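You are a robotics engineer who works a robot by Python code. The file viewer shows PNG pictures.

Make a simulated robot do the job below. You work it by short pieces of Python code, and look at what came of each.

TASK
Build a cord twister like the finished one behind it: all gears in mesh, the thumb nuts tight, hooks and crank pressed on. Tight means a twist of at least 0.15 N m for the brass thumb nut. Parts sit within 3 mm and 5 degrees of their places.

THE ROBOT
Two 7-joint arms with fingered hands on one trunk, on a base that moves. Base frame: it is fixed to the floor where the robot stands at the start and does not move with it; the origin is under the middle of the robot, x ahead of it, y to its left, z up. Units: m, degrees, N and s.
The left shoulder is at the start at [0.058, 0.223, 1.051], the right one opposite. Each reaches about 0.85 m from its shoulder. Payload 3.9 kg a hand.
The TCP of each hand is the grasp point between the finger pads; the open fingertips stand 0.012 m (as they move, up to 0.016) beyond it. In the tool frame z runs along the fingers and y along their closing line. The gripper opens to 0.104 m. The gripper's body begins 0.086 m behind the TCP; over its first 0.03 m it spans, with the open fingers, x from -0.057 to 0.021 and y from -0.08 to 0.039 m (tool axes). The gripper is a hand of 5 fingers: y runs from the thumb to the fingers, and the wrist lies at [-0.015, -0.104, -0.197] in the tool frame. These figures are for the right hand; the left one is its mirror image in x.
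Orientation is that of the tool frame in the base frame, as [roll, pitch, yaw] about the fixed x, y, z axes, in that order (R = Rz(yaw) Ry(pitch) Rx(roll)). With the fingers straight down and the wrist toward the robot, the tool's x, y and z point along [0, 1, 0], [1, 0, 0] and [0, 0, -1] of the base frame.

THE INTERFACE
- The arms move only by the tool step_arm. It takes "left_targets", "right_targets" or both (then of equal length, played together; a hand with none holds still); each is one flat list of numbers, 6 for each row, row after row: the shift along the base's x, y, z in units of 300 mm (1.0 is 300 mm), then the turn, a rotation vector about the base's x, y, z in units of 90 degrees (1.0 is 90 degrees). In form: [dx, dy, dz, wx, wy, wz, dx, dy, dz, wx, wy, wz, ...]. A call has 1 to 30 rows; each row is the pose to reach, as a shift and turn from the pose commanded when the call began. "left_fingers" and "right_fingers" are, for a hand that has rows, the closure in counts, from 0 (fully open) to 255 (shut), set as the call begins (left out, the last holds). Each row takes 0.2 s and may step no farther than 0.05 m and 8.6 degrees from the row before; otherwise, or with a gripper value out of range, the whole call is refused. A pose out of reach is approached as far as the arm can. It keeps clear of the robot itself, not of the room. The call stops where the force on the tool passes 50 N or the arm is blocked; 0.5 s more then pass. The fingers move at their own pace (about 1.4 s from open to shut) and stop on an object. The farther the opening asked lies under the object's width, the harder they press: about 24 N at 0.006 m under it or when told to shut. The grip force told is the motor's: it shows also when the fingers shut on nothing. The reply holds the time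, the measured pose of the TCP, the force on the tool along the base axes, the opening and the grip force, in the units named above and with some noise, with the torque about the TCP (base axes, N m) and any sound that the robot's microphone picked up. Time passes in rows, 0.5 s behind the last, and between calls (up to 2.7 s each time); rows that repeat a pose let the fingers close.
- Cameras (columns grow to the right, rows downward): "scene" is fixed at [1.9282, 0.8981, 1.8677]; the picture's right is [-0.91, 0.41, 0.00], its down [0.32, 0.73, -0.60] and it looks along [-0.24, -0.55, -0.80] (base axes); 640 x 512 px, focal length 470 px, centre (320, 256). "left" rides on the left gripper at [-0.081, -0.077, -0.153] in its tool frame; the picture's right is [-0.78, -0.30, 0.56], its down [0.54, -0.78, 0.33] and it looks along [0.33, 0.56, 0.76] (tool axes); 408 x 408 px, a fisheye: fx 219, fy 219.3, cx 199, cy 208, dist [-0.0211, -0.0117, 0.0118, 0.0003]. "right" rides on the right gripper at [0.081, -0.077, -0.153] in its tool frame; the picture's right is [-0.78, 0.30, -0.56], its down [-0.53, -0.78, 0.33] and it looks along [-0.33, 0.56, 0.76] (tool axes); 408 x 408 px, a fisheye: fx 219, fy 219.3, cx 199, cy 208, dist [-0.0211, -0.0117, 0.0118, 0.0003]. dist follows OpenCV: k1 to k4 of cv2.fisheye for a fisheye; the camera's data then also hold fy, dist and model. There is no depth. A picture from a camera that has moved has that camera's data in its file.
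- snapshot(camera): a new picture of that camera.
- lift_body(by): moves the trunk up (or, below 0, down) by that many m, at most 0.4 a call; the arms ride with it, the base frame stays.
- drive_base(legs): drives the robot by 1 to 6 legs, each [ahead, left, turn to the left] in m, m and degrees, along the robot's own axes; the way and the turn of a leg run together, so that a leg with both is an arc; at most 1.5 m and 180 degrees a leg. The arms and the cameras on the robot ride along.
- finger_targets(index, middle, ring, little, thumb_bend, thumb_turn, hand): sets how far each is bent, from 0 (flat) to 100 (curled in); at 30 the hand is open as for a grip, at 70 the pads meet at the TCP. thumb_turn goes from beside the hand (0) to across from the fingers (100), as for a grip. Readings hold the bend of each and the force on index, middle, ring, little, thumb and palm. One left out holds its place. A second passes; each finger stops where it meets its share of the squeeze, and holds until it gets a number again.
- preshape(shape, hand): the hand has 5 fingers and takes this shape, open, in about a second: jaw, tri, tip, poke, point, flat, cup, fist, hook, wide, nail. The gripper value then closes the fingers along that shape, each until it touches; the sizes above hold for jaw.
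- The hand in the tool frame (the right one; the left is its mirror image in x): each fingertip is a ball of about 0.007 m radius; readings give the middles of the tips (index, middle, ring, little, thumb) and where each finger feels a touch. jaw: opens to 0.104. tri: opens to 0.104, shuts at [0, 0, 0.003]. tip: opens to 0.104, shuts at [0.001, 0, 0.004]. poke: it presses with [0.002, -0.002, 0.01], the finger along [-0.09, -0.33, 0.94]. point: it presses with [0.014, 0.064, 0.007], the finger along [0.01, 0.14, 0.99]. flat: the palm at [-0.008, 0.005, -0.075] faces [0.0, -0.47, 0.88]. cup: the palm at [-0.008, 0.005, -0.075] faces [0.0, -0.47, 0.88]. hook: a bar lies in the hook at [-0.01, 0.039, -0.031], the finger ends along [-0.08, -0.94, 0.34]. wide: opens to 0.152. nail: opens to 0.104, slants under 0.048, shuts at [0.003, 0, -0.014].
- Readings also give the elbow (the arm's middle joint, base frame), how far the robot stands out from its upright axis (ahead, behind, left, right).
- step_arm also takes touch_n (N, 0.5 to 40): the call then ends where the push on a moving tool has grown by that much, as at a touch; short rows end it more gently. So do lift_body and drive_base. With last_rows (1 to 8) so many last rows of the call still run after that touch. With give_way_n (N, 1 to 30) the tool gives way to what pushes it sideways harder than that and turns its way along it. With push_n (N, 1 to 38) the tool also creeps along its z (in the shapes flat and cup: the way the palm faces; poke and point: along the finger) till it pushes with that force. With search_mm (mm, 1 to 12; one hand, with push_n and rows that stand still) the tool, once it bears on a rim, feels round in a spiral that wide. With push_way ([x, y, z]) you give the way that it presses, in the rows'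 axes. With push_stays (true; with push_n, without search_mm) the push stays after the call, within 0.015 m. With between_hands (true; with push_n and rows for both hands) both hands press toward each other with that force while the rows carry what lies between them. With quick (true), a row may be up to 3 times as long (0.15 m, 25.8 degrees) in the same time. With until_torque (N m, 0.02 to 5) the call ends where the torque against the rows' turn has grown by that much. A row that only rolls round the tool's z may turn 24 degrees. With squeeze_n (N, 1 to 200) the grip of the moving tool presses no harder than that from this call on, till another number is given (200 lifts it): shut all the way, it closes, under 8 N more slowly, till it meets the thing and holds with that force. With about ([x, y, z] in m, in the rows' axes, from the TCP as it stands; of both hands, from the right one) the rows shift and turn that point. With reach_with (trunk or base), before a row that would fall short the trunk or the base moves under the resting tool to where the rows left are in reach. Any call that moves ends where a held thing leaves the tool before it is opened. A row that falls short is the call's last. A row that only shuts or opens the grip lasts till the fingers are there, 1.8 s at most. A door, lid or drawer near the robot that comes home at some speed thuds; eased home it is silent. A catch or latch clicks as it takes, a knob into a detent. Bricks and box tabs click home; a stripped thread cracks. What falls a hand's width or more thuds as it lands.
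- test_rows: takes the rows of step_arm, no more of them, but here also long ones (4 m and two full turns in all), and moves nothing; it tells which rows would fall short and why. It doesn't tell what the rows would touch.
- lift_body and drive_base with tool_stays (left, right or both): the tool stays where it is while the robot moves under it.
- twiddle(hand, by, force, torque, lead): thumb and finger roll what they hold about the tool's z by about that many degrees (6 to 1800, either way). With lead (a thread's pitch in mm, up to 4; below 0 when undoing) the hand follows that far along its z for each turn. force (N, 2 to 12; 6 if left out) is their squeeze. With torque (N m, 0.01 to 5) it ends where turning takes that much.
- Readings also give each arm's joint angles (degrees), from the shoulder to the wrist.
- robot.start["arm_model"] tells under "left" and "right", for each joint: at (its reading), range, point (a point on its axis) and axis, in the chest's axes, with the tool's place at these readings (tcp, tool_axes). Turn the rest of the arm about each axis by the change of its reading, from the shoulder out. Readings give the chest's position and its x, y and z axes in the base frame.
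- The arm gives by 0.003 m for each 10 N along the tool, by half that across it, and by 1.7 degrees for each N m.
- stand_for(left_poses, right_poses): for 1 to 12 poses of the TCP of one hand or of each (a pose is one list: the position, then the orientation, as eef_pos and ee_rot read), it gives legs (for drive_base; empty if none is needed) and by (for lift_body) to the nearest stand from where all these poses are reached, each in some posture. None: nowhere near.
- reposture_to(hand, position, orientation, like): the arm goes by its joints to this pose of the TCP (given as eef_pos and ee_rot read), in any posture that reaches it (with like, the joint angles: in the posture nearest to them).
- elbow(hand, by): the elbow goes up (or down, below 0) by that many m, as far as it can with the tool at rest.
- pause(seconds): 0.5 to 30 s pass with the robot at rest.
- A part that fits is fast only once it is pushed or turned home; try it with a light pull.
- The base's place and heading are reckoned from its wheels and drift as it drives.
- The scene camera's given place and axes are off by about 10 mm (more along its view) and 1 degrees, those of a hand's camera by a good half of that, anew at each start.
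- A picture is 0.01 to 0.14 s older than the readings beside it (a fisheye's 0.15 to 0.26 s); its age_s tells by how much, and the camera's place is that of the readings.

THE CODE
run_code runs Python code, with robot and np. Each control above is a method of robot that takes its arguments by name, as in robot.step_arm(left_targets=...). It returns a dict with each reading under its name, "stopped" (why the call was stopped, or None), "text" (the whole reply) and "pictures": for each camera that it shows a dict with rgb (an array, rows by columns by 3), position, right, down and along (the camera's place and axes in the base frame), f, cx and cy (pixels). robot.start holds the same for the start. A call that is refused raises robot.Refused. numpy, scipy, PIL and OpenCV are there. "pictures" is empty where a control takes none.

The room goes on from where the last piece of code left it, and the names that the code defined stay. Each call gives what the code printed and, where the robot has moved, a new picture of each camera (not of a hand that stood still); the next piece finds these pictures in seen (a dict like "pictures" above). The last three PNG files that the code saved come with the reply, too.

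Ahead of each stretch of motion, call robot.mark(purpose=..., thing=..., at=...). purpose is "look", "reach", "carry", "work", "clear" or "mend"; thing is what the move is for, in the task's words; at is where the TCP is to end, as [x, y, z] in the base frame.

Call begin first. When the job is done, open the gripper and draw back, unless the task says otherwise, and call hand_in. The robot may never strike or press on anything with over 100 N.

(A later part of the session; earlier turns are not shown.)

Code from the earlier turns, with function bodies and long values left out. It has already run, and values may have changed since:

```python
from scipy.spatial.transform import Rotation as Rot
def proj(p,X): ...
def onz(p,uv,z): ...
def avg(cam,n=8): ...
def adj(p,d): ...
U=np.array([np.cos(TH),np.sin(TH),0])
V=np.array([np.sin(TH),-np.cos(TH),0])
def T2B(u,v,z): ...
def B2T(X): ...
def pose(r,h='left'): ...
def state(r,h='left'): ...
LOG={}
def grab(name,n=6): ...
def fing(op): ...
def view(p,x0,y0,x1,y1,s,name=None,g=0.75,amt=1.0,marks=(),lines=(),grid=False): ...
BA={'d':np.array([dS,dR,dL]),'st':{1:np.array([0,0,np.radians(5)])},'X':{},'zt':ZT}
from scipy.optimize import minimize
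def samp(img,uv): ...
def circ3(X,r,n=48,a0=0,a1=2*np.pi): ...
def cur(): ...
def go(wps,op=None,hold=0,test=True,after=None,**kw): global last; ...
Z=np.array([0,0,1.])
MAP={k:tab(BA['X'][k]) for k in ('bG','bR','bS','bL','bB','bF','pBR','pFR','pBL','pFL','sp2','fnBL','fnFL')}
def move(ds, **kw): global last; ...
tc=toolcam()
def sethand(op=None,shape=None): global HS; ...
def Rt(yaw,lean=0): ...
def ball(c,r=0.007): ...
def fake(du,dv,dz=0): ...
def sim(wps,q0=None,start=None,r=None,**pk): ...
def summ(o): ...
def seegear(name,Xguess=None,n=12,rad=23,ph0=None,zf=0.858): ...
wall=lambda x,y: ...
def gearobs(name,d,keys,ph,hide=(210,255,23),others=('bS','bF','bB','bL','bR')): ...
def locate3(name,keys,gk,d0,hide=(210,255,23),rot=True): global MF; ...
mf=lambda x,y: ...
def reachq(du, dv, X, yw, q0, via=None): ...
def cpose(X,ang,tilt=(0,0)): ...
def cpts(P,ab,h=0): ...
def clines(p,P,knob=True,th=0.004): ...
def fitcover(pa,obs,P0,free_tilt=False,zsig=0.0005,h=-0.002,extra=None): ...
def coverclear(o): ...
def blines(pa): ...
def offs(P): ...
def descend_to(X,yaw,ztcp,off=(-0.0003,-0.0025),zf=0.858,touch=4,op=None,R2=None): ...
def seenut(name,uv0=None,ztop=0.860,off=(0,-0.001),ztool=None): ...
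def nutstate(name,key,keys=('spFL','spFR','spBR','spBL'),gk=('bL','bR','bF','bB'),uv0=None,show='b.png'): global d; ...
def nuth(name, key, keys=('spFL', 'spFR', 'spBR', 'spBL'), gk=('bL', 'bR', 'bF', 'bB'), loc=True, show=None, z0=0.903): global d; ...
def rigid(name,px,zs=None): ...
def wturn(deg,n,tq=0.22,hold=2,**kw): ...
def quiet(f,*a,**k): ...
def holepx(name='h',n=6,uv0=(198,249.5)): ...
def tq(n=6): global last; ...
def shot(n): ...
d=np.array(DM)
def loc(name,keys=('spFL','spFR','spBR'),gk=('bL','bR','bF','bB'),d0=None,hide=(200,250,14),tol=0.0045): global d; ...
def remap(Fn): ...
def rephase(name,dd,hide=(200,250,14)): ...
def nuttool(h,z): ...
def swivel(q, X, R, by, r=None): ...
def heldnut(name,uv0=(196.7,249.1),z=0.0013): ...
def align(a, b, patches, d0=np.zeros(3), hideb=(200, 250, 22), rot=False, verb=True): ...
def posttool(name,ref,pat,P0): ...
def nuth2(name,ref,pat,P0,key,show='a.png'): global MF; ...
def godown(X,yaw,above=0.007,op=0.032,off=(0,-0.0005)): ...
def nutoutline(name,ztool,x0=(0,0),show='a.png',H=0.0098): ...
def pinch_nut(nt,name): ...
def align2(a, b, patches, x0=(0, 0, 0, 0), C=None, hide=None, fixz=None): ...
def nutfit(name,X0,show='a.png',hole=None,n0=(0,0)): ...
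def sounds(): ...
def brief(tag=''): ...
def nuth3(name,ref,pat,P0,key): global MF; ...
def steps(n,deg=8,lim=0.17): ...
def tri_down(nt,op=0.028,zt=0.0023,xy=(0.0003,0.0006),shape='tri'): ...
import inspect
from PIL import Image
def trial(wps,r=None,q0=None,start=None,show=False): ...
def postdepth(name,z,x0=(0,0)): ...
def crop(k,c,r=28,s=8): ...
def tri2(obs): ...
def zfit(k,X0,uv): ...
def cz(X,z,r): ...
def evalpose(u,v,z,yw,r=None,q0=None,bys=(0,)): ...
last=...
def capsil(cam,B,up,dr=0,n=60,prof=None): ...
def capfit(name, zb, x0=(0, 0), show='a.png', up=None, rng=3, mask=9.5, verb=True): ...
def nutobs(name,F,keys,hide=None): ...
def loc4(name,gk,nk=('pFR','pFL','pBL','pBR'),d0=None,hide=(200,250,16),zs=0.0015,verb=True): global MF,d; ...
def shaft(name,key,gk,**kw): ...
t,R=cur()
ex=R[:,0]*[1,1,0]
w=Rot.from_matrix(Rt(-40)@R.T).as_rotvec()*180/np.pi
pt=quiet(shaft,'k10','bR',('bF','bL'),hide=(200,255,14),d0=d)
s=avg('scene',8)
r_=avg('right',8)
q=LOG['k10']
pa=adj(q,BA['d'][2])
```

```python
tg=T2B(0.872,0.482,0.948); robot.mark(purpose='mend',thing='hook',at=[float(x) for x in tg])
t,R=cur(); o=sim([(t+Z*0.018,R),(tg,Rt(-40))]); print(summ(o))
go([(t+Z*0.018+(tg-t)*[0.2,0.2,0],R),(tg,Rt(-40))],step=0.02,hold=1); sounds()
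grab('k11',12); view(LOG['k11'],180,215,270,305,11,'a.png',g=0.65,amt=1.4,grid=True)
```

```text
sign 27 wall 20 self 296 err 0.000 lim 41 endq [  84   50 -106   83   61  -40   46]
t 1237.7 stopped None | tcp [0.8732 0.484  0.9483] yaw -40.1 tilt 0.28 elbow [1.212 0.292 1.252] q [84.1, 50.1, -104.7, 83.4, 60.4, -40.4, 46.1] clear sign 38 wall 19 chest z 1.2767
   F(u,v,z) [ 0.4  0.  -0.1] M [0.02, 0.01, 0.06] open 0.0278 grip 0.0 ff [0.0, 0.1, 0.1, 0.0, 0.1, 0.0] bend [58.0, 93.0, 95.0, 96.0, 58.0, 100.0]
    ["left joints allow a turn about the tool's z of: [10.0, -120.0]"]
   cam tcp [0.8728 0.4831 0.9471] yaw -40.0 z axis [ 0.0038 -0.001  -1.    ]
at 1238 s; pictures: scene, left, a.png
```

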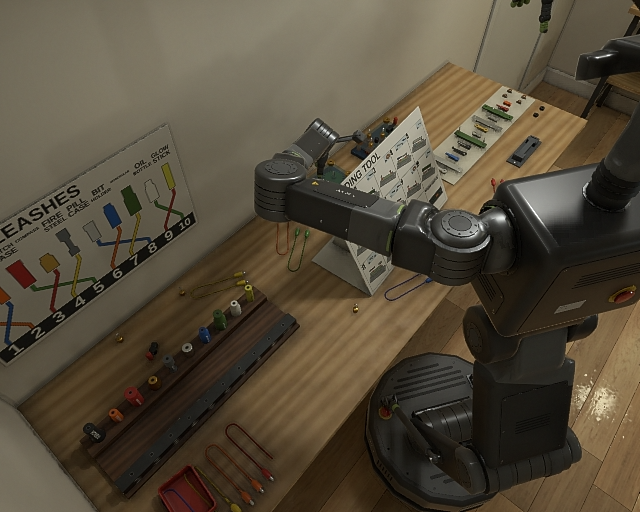

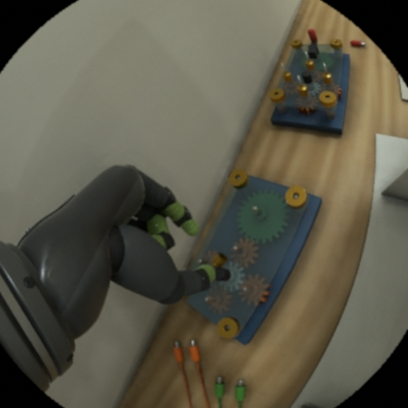

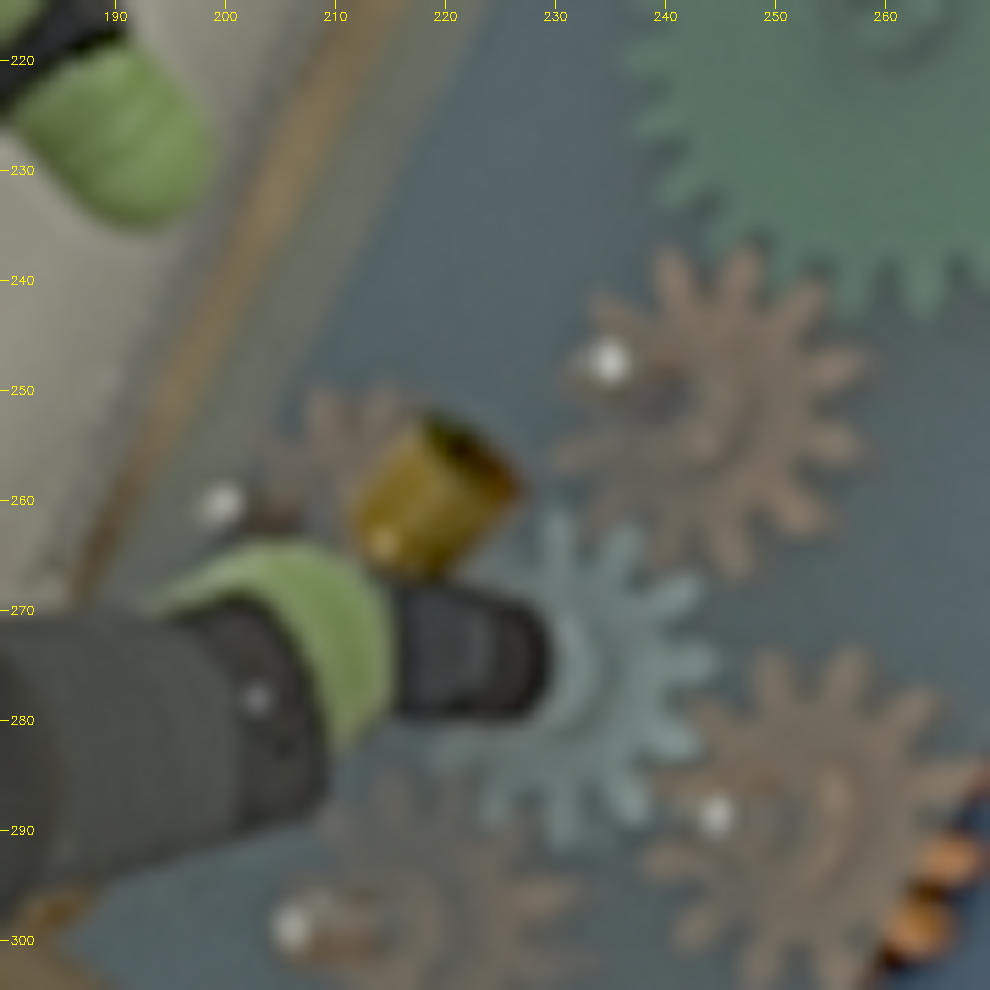

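```python
t,R=quiet(loc4,'k11',('bR','bF','bL'),hide=(200,270,16),d0=d); print(np.round([d@U*1e3,d@V*1e3,d[2]*1e3],1)); DM=d*[1,1,0]
q=LOG['k11']; pa=adj(q,BA['d'][2]); img=q['rgbf']; Y=(img[...,0]+img[...,1]-2*img[...,2])/(img.sum(2)+20); Y=np.repeat(Y[...,None],3,2)
zc=0.8907+0.0062+d[2]
def lyfit(name,zc,uv0,a0,excl=()):
    q=LOG[name]; pa=adj(q,BA['d'][2]); img=q['rgbf']; Y=(img[...,0]+img[...,1]-2*img[...,2])/(img.sum(2)+20); Y=np.repeat(Y[...,None],3,2)
    B0=onz(pa,np.array(uv0,float),zc); ax=lambda a:U*np.cos(np.radians(a))+V*np.sin(np.radians(a))
    sil=lambda x,dr:capsil(pa,B0+U*x[0]*1e-3+V*x[1]*1e-3-ax(x[2]*5)*dr,ax(x[2]*5),dr,prof=[(0,0.006),(0.0095+2*dr,0.0062),(0.011+2*dr,0.0057),(0.0125+2*dr,0.0043)])
    p0=sil([0,0,a0/5],0); m=np.ones(len(p0),bool)
    for e in excl: m&=np.hypot(*(p0-e[:2]).T)>e[2]
    s=minimize(lambda x:-np.mean((samp(Y,sil(x,-0.0006))-samp(Y,sil(x,0.0006)))[m,0]),[0,0,a0/5],method='Nelder-Mead',options=dict(xatol=0.02,fatol=1e-5,initial_simplex=np.array([0,0,a0/5])+np.r_[np.zeros((1,3)),np.eye(3)]))
    B=B0+U*s.x[0]*1e-3+V*s.x[1]*1e-3; a=s.x[2]*5; print('open end',B2T(B),'axis angle %.1f'%a,'score %.3f'%-s.fun)
    c=np.round(proj(pa,B+ax(a)*0.008)).astype(int); view(q,c[0]-30,c[1]-30,c[0]+30,c[1]+30,15,'a.png',g=0.65,amt=1.3,grid=True,marks=list(sil(s.x,0)[m][::2])+[proj(pa,B+ax(a)*z) for z in (0.02,0.027,0.0335)],lines=[proj(pa,B+0.006*(np.cos(th_)[:,None]*Z+np.sin(th_)[:,None]*np.cross(Z,ax(a)))) for th_ in [np.linspace(0,2*np.pi,40)]])
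    return B,ax(a),a
B,AX,aa=lyfit('k11',zc,(222,255.5),10,excl=[(206,272,10),(219,273,7)])
OB={k:MF([*MAP[k][:2],0.9]) for k in ('bR','bS','bB','bL','bF')}; PX=np.cross(Z,AX); PX*=np.sign(PX@V)
print({k:np.round([(v_-B)@AX*1e3,(v_-B)@PX*1e3],1) for k,v_ in OB.items()}); print(B2T(t))
```

```text
[-6.9  6.8 -0.2]
open end [0.872  0.4848 0.8967] axis angle 23.7 score 0.200
{'bR': array([-15.6,  -3.7]), 'bS': array([ 12.8, -14. ]), 'bB': array([23.3, 14.6]), 'bL': array([ 41.5, -24.5]), 'bF': array([  2.6, -42.6])}
[0.8728 0.4831 0.9471]
at 1238 s; pictures: a.png
```

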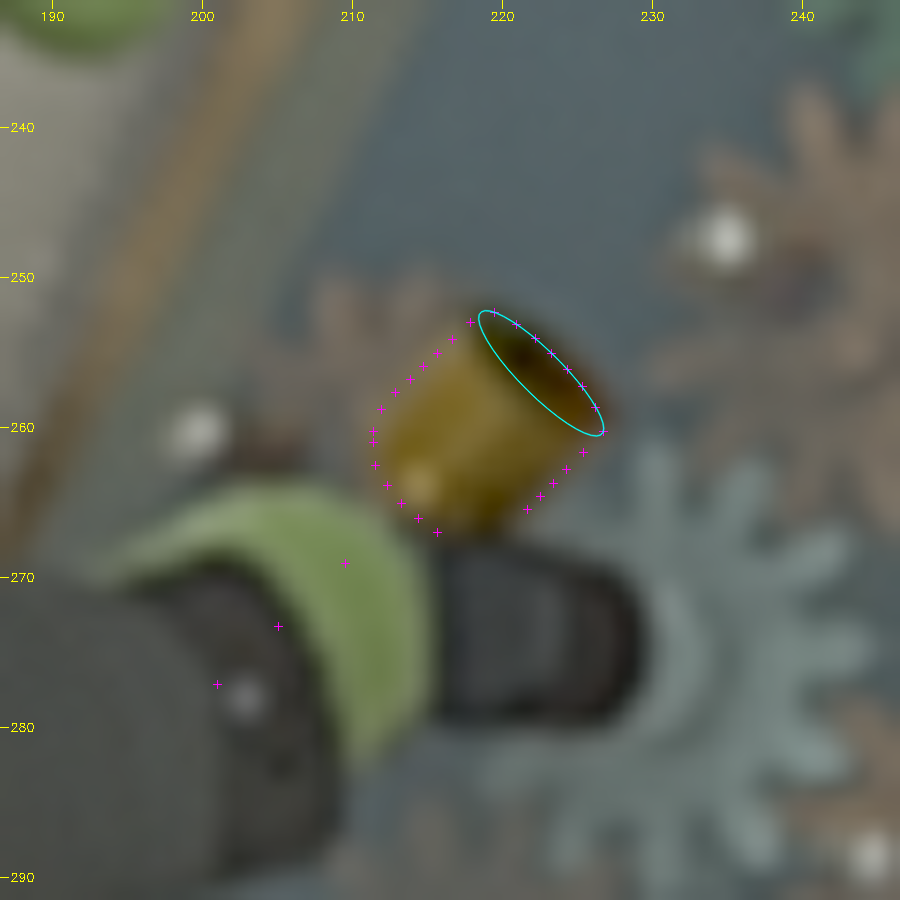

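```python
tg=B+AX*0.0053+PX*0.004; tg[2]=0.919+d[2]; print(B2T(tg)); sethand(0.026,'tip')
robot.mark(purpose='mend',thing='hook',at=[float(x) for x in tg-Z*0.016])
print(summ(sim([(tg,Rt(0)),(tg-Z*0.016,Rt(0))])))
t,R=cur(); dl=tg-t; w=Rot.from_matrix(Rt(0)@R.T).as_rotvec()*180/np.pi
quiet(move,[np.r_[dl*[1,1,0]*a+Z*dl[2]*b,w*c] for a,b,c in ((0.4,0.03,0.12),(0.8,0.12,0.32),(1,0.28,0.52),(1,0.5,0.72),(1,0.72,0.9),(1,0.92,1),(1,1,1),(1,1,1))],op=0.0255); brief('above'); state(last)
grab('k12',12); view(LOG['k12'],165,210,255,300,11,'b.png',g=0.65,amt=1.4,grid=True)
```

```text
[0.8752 0.4906 0.9188]
sign 23 wall 18 self 279 err 0.000 lim 43 endq [  77   40 -102   77   44  -64   92]
above t 1239.6 None tcp [0.8742 0.4907 0.9195] yaw -0.4 M [0.0, 0.03, -0.01] Ftool [-0.1 -0.1  0.2]  ff [0.0, 0.1, 0.1] idx [ 0.7 20.   3.9] mid [  8.6  -3.3 -46.6] th [  0.2 -21.6   3.1] 
t 1239.6 stopped None | tcp [0.8742 0.4907 0.9195] yaw -0.4 tilt 0.10 elbow [1.157 0.296 1.23 ] q [80.8, 40.6, -104.2, 79.6, 46.3, -64.6, 92.1] clear sign 32 wall 18 chest z 1.2756
   F(u,v,z) [-0.1 -0.1 -0.2] M [0.0, 0.03, -0.01] open 0.0234 grip 0.1 ff [0.0, 0.1, 0.0, 0.0, 0.1, 0.1] bend [59.0, 93.0, 95.0, 96.0, 61.0, 100.0]
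    ["left joints allow a turn about the tool's z of: [50.0, -80.0]"]
at 1240 s; pictures: scene, left, b.png
```

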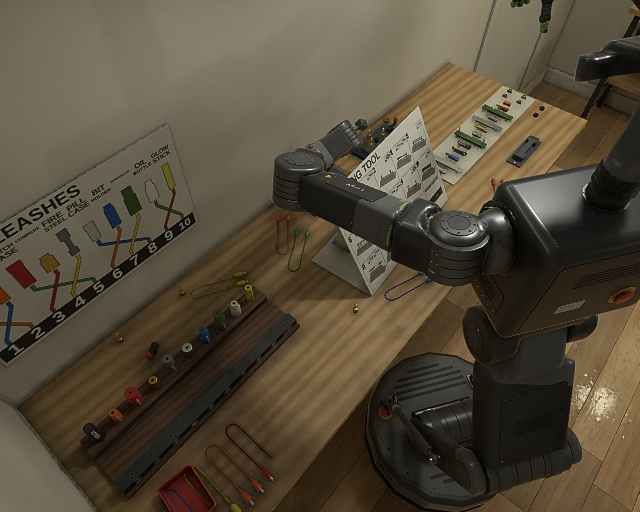

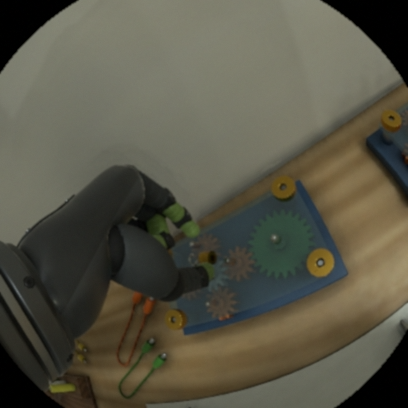

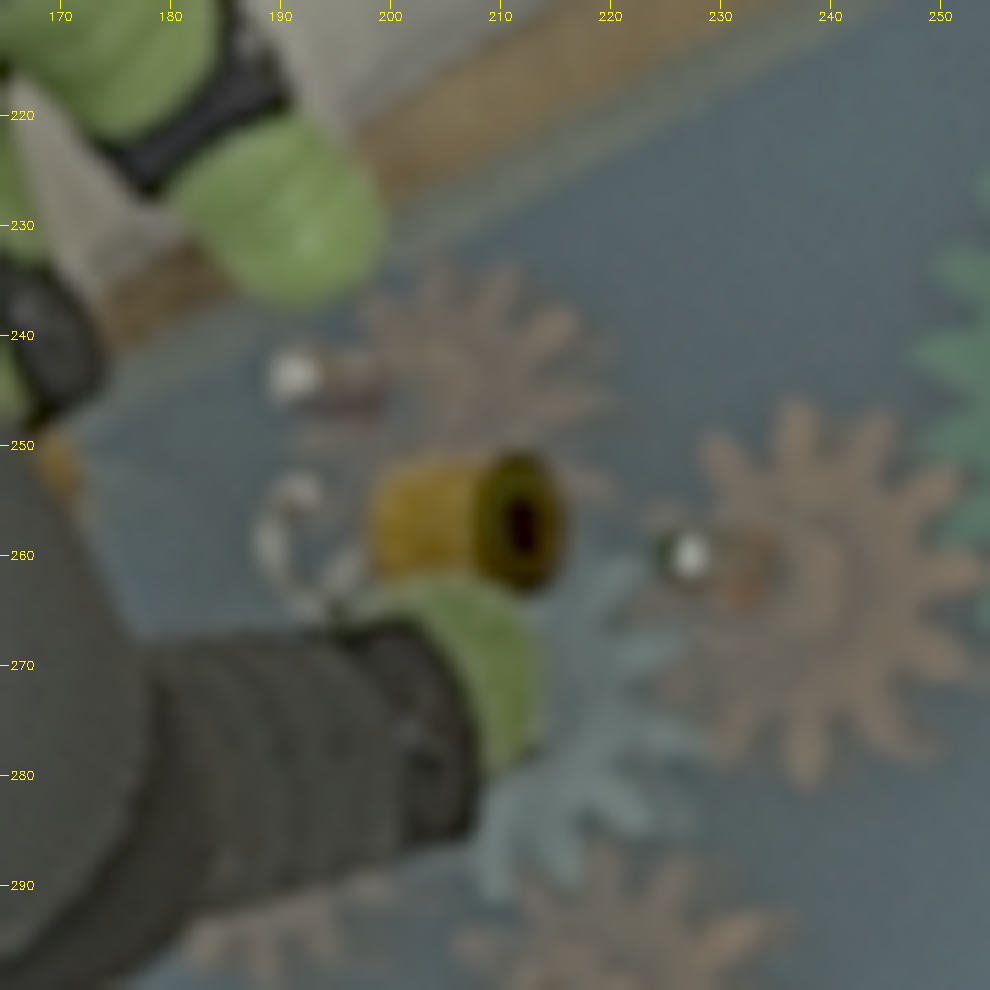

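```python
t,R=quiet(loc4,'k12',('bR','bF'),hide=(200,270,16),d0=DM); print(np.round([d@U*1e3,d@V*1e3,d[2]*1e3],1))
B,AX,aa=lyfit('k12',0.8907+0.0062+d[2],(211.5,257),24,excl=[(203,272,11)])
OB={k:MF([*MAP[k][:2],0.9015]) for k in ('bR','bS','bB')}
print('open end tool',np.round(R.T@(B-t)*1e3,1),'axis',np.round(R.T@AX,2),{k:np.round(R.T@(v_-t)*1e3,1) for k,v_ in OB.items()},{k:proj(tc,R.T@(v_-t)).round(1) for k,v_ in OB.items()})
```

```text
[-6.3  5.4  0.2]
open end [0.8725 0.4835 0.8971] axis angle 20.4 score 0.214
open end tool [-1.3 -5.  22.5] axis [ 0.94  0.34 -0.  ] {'bR': array([-14.1, -14.7,  17.9]), 'bS': array([ 16.1, -12.9,  17.8]), 'bB': array([14.1, 17.6, 17.8])} {'bR': array([225. , 259.5]), 'bS': array([197.2, 272.1]), 'bB': array([189.7, 243. ])}
at 1240 s; pictures: a.png
```

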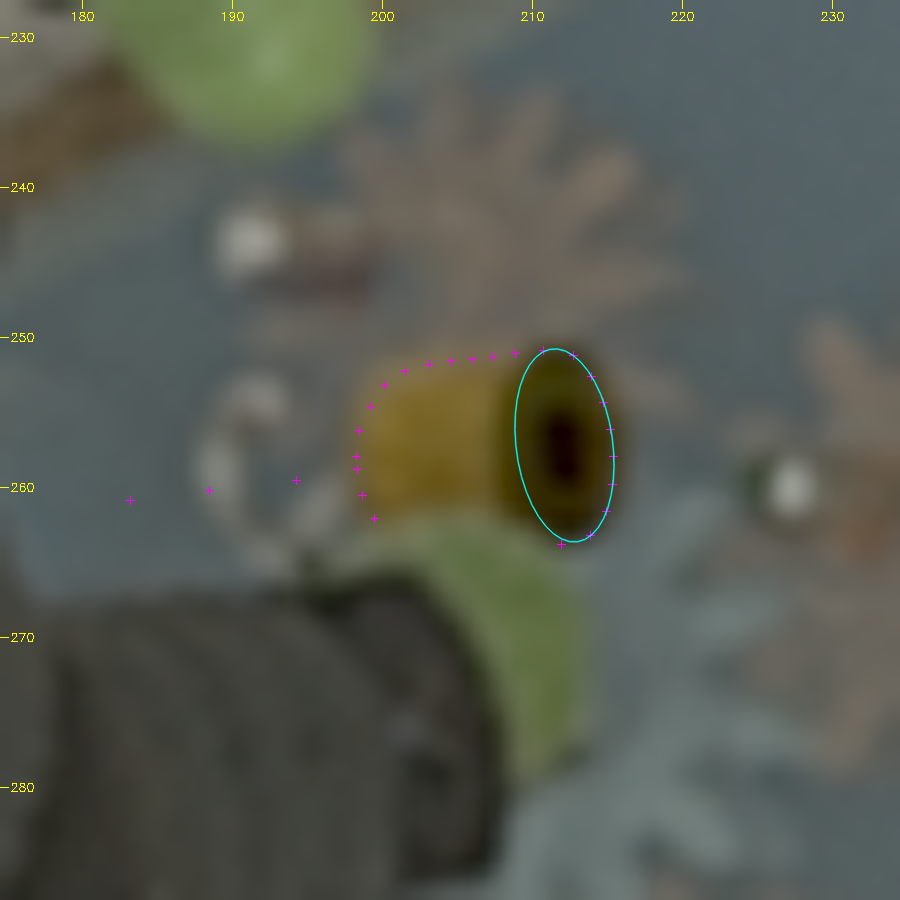

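```python
t,R=cur(); lat=R@np.array([0.0006,0.0003,0]); lat[2]=0; dz=0.0147
quiet(move,[lat*0.6-Z*dz*0.3,lat-Z*dz*0.65,lat-Z*dz*0.92,lat-Z*dz,lat-Z*dz],push_n=1.2); brief('down')
grab('k13',8); view(LOG['k13'],165,215,240,290,12,'a.png',g=0.65,amt=1.4,grid=True)
```

```text
down t 1240.9 None tcp [0.8742 0.492  0.9035] yaw 0.0 M [0.02, -0.01, 0.02] Ftool [-0.7 -0.4  0.6]  ff [0.0, 0.0, 0.0] idx [ 0.7 20.   3.9] mid [  8.6  -3.3 -46.6] th [  0.2 -21.6   3.1]
at 1241 s; pictures: scene, left, a.png
```

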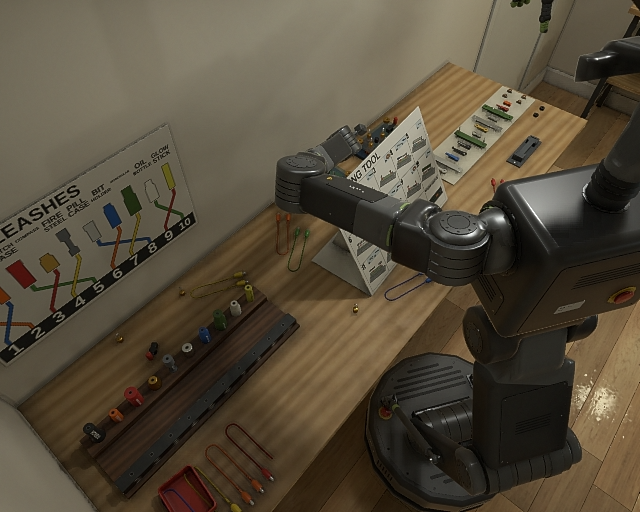

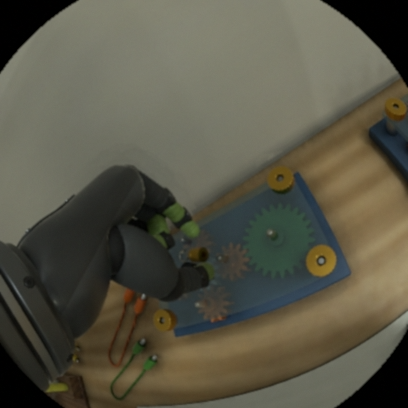

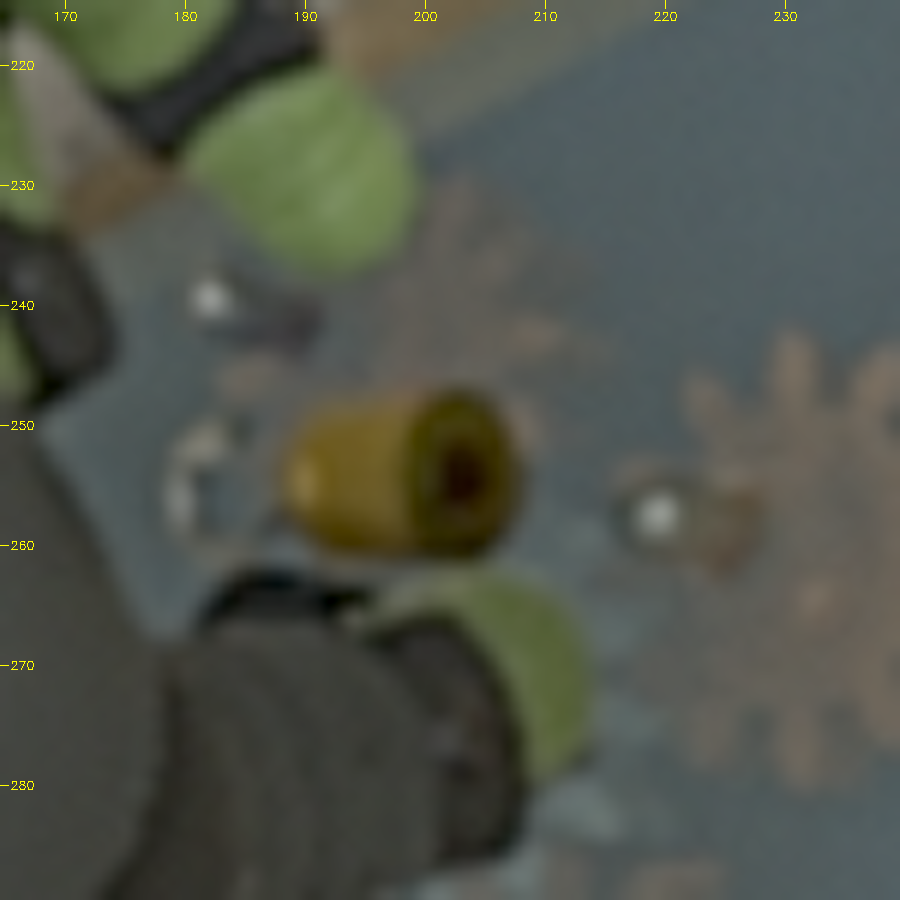

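```python
print(np.round(nuttool([202.6,254.0],0.0066)*1e3,1), np.round(nuttool([182.2,239.3],0.003)*1e3,1), np.round(nuttool([219.3,257.3],0.003)*1e3,1))
t,R=quiet(loc4,'k13',('bR','bF'),hide=(200,270,16),d0=DM); K=R.T@(MF([*MAP['bS'][:2],0.904])-t); print(np.round(K*1e3,1))
q=LOG['k13']; view(q,165,235,225,295,15,'a.png',g=0.65,amt=1.4,grid=True,lines=[proj(tc,circ3(K,0.006)),ball(q['tips'][4])])
```

```text
[-1.2 -4.6  6.6] [12.  16.7  3. ] [-16.3 -16.2   3. ]
[ 14.8 -13.4  -1.8]
at 1241 s; pictures: a.png
```

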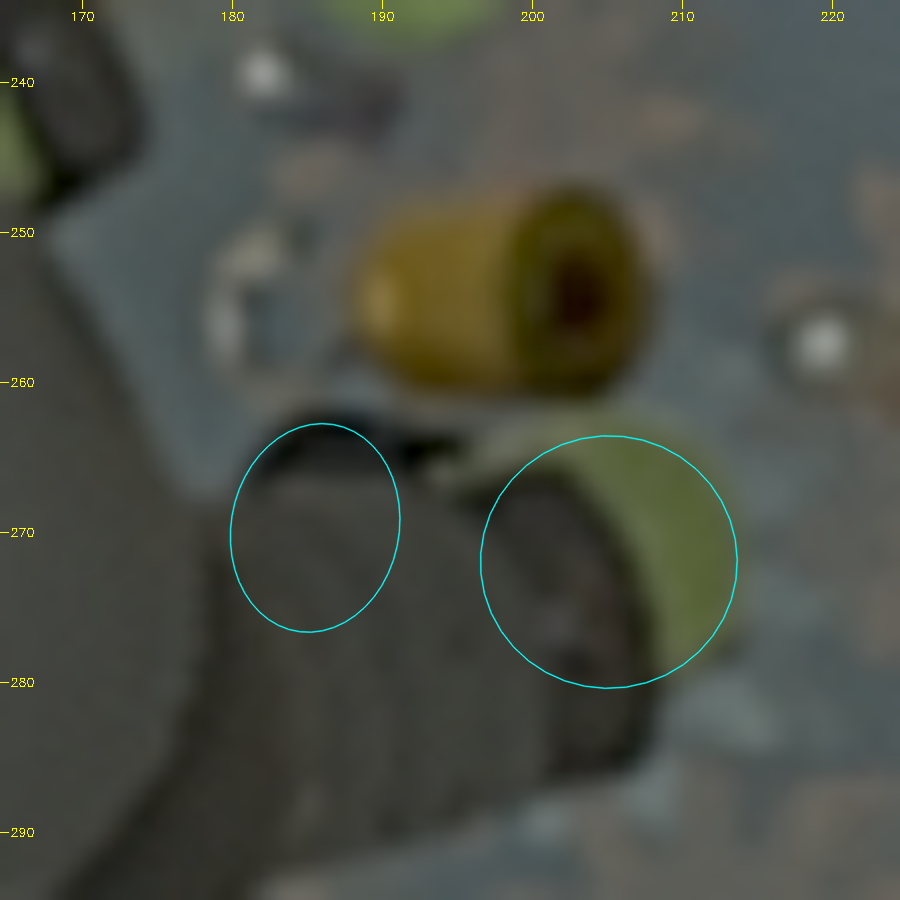

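```python
t,R=cur(); lat=R@np.array([0.0006,0.0,0]); lat[2]=0
quiet(move,[lat-Z*0.0011]*7,left_fingers=255,squeeze_n=3); brief('pinch'); print(last['left_opening'],last['left_grasp_force'])
grab('k14',8); view(LOG['k14'],165,215,240,290,12,'a.png',g=0.65,amt=1.4,grid=True)
```

```text
pinch t 1243.1 None tcp [0.8737 0.4905 0.9053] yaw -0.1 M [0.16, -0.07, 0.01] Ftool [-0.1  1.5 -4.3] [-0.4  0.2 -4.9] ff [3.1, 0.0, 3.2] idx [-2.2  5.9  4.5] mid [  9.   -3.8 -52. ] th [ 0.5 -8.1  2.7]  [[-0.0004, 0.0044, 0.0055], -, -, -, [0.0001, -0.0057, 0.0035]]
0.0 3.4
at 1243 s; pictures: scene, left, a.png
```

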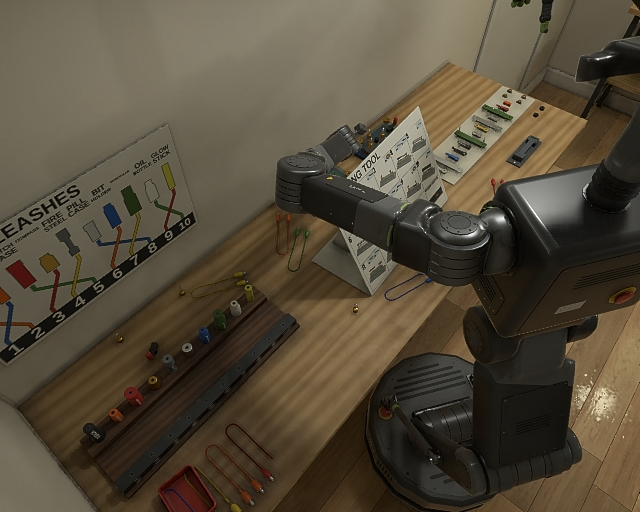

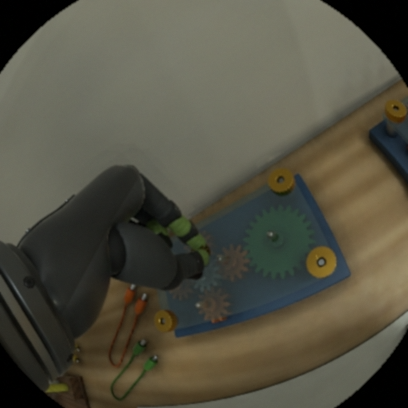

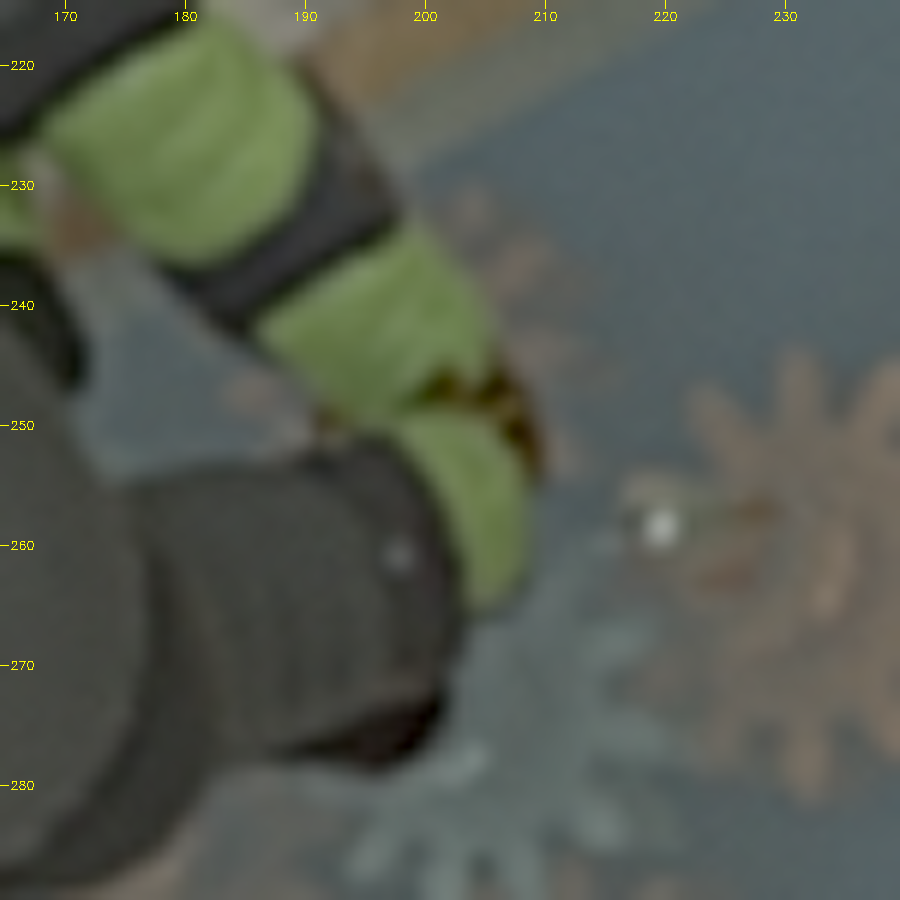

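```python
p,R=pose(last); print(R.T@np.array(last['left_moment']))
quiet(move,[Z*0.002,Z*0.004,Z*0.006,Z*0.007,Z*0.007]); brief('lift'); print(last['left_opening'],last['left_grasp_force'])
grab('k15',8); view(LOG['k15'],165,215,240,290,12,'a.png',g=0.65,amt=1.4,grid=True)
```

```text
[ 0.1262  0.1207 -0.0104]
lift t 1244.9 None tcp [0.8737 0.4914 0.9093] yaw -0.1 M [-0.03, 0.03, -0.04] Ftool [-0.5  0.3  0.8]  ff [1.4, 0.0, 1.6] idx [-1.8  3.9  3.6] mid [  9.4  -4.  -53.4] th [ 0.3 -7.   2.3]  [[0.0027, 0.0045, 0.0107], -, -, -, [0.0054, -0.0063, 0.0096]]
0.0 3.1
at 1245 s; pictures: scene, left, a.png
```

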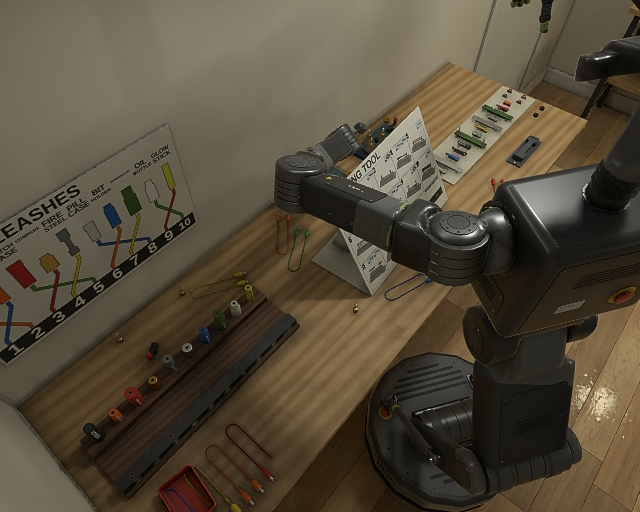

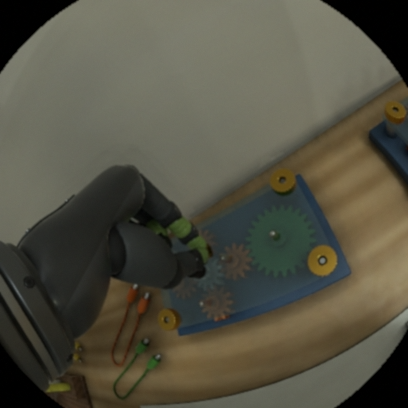

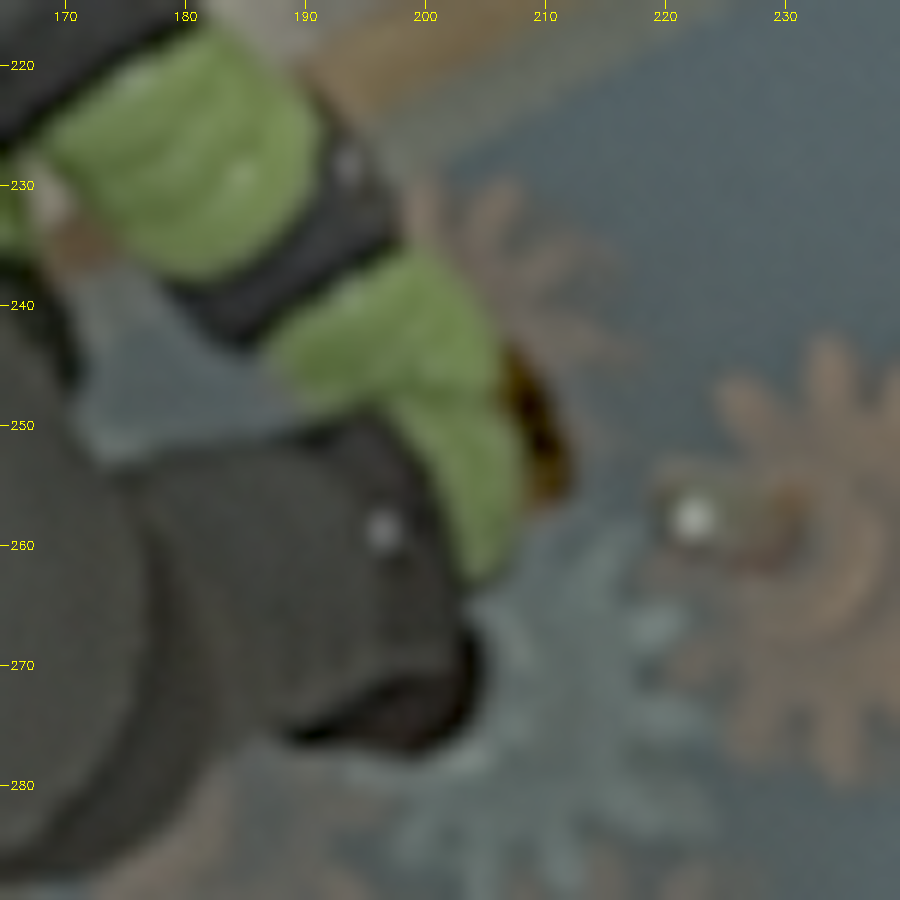

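```python
quiet(move,[Z*0.002,Z*0.005,Z*0.007,Z*0.007,Z*0.007],op=0.03); brief('open'); sethand(0.03,'tip')
grab('k16',10); view(LOG['k16'],165,215,240,290,12,'b.png',g=0.65,amt=1.4,grid=True)
```

```text
open t 1246.0 None tcp [0.8746 0.4915 0.9166] yaw -0.1 M [0.03, 0.0, 0.0] Ftool [0.3 0.1 0.7] [-0.2 -0.4  0.2] ff [0.0, 0.0, 0.0] idx [ 0.3 22.1  4.4] mid [  8.5  -3.8 -46.7] th [  1.2 -23.1   3. ]
at 1246 s; pictures: scene, left, b.png
```

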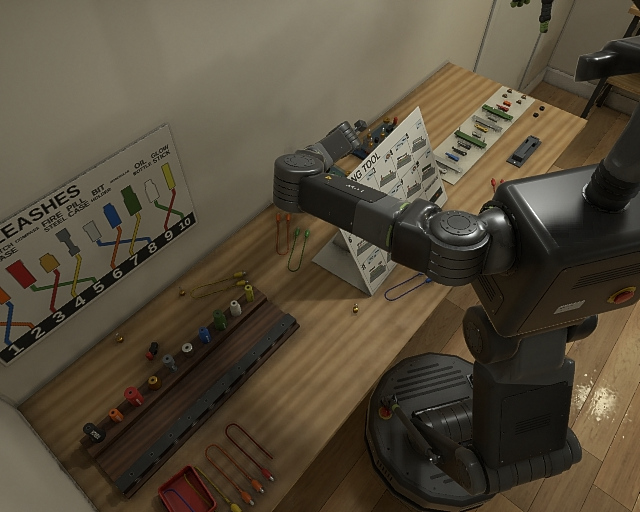

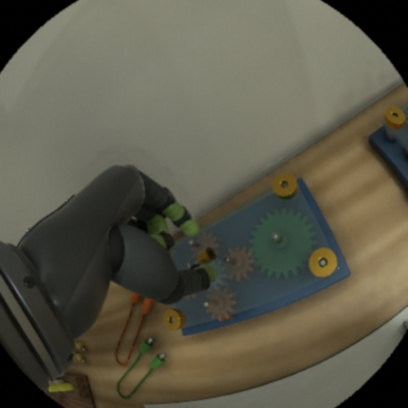

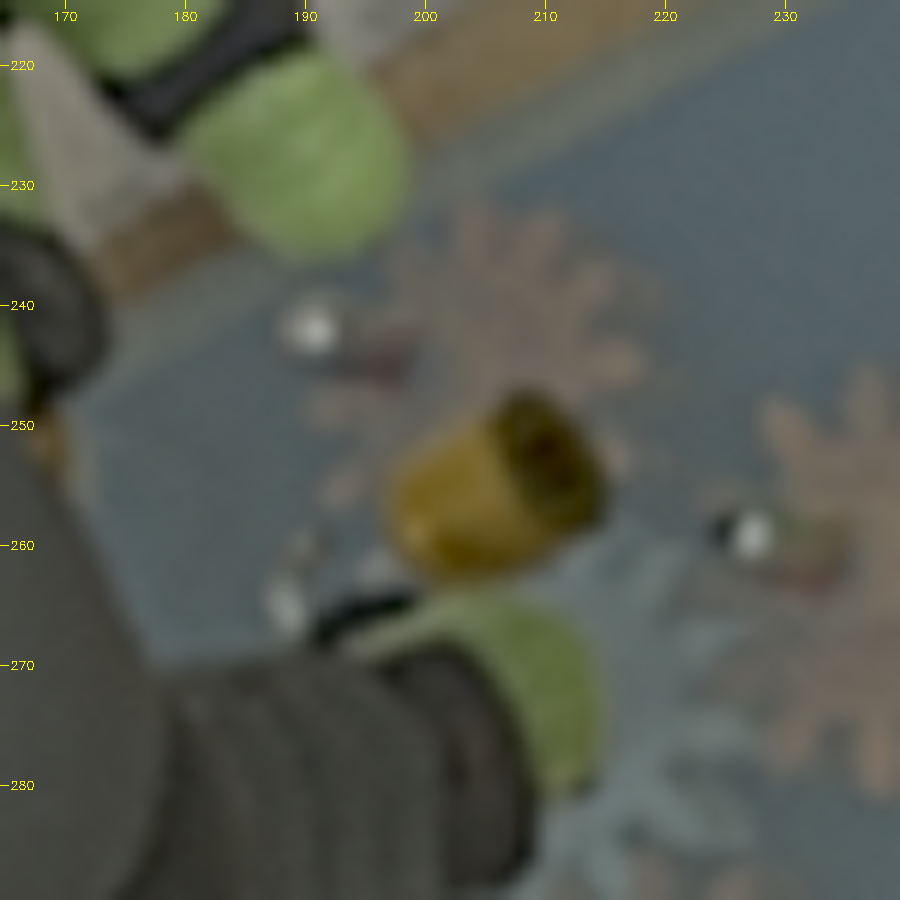

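```python
t,R=quiet(loc4,'k16',('bR','bF'),hide=(200,270,16),d0=DM); print(np.round([d@U*1e3,d@V*1e3,d[2]*1e3],1))
B,AX,aa=lyfit('k16',0.8907+0.0068+d[2],(210.3,253),0,excl=[(203,273,10)])
K=R.T@(MF([*MAP['bS'][:2],0.904])-t); Bt=R.T@(B-t); print(np.round(Bt*1e3,1),np.round(R.T@AX,2),np.round(K*1e3,1)); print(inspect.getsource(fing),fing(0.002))
```

```text
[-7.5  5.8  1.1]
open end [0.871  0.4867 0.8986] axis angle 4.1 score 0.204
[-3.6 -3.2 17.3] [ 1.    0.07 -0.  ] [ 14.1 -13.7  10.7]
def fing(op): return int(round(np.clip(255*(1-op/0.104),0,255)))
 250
at 1246 s; pictures: a.png
```

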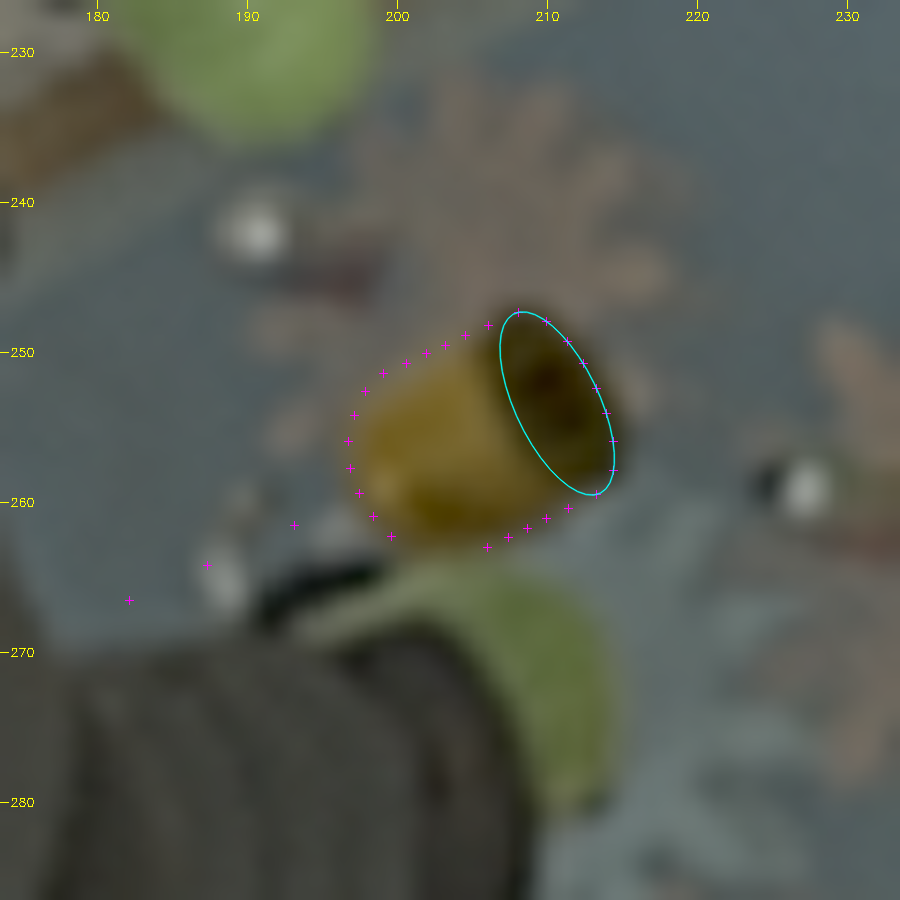

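```python
t,R=cur(); lat=R@np.array([0.0002,-0.002,0]); lat[2]=0
quiet(move,[lat*0.6,lat,lat,lat-Z*0.001,lat-Z*0.003],op=0.003); brief('shut')
quiet(move,[-Z*0.001]*5,push_n=2); brief('rest')
grab('k17',8); view(LOG['k17'],165,215,240,290,12,'a.png',g=0.65,amt=1.4,grid=True)
```

```text
shut t 1247.4 None tcp [0.8742 0.4892 0.9134] yaw -0.1 M [0.04, -0.02, -0.02] Ftool [-0.2  0.3 -0.6]  ff [0.1, 0.1, 0.1] idx [-0.6  7.4  4.4] mid [  8.5  -3.8 -46.7] th [  0.5 -10.    2.6] 
rest t 1248.7 None tcp [0.875  0.489  0.9104] yaw -0.1 M [0.06, 0.03, 0.0] Ftool [-0.8 -1.1 -2. ] [-0.4 -0.4 -1.2] ff [0.1, 0.0, 0.1] idx [-0.6  8.5  4.1] mid [  8.5  -3.8 -46.7] th [ 0.3 -8.8  2.9]
at 1249 s; pictures: scene, left, a.png
```

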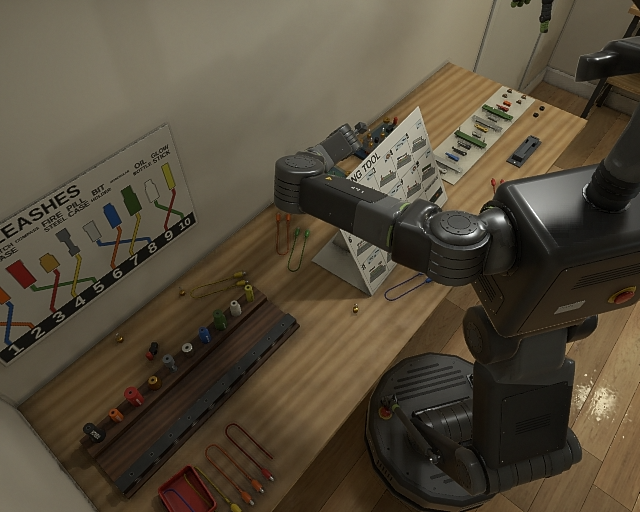

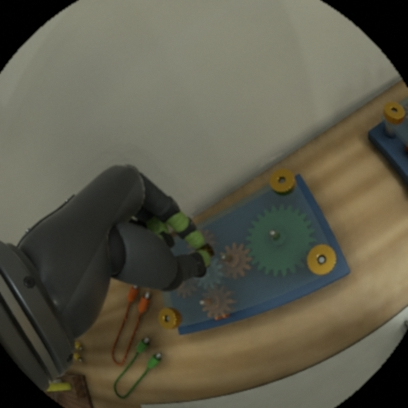

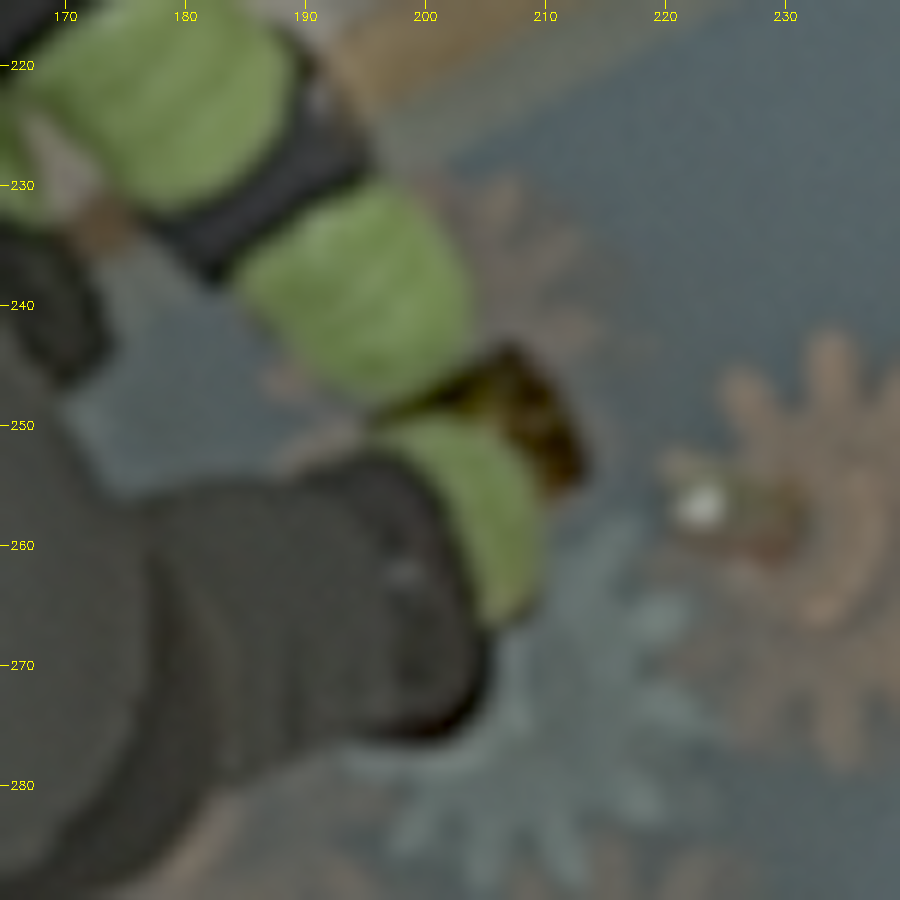

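```python
Bt=nuttool([208.3,249.3],0.0128); print(np.round(Bt*1e3,1))
t,R=cur(); tgt=Bt+np.array([0.0055,0.0004,0]); lat=R@np.array([tgt[0]+0.0006,tgt[1]-0.0085,0]); lat[2]=0; print(np.round(R.T@lat*1e3,1))
quiet(move,[Z*0.004+lat*0.15,Z*0.0062+lat*0.7,Z*0.006+lat]); brief('over')
quiet(move,[-Z*0.0005]*5,push_n=2); brief('rest')
grab('k18',8); view(LOG['k18'],165,215,240,290,12,'a.png',g=0.65,amt=1.4,grid=True)
```

```text
[-4.8 -0.6 12.8]
[ 1.3 -8.7  0. ]
over t 1249.9 None tcp [0.8766 0.4807 0.9163] yaw 0.0 M [0.03, 0.01, -0.01] Ftool [ 0.2  0.4 -0.1]  ff [0.1, 0.0, 0.0] idx [-0.6  8.5  4.1] mid [  8.5  -3.8 -46.7] th [ 0.3 -8.8  2.9] 
rest t 1251.1 None tcp [0.8755 0.4813 0.914 ] yaw -0.1 M [0.0, 0.03, -0.02] Ftool [-0.6  0.7 -3.1] [-0.4  0.6 -2.2] ff [2.9, 0.0, 0.1] idx [-1.4  7.8  3.7] mid [  8.5  -3.8 -46.7] th [ 0.3 -8.8  2.9]  [[-0.0002, 0.01, 0.0115], -, -, -, -]
at 1251 s; pictures: scene, left, a.png
```

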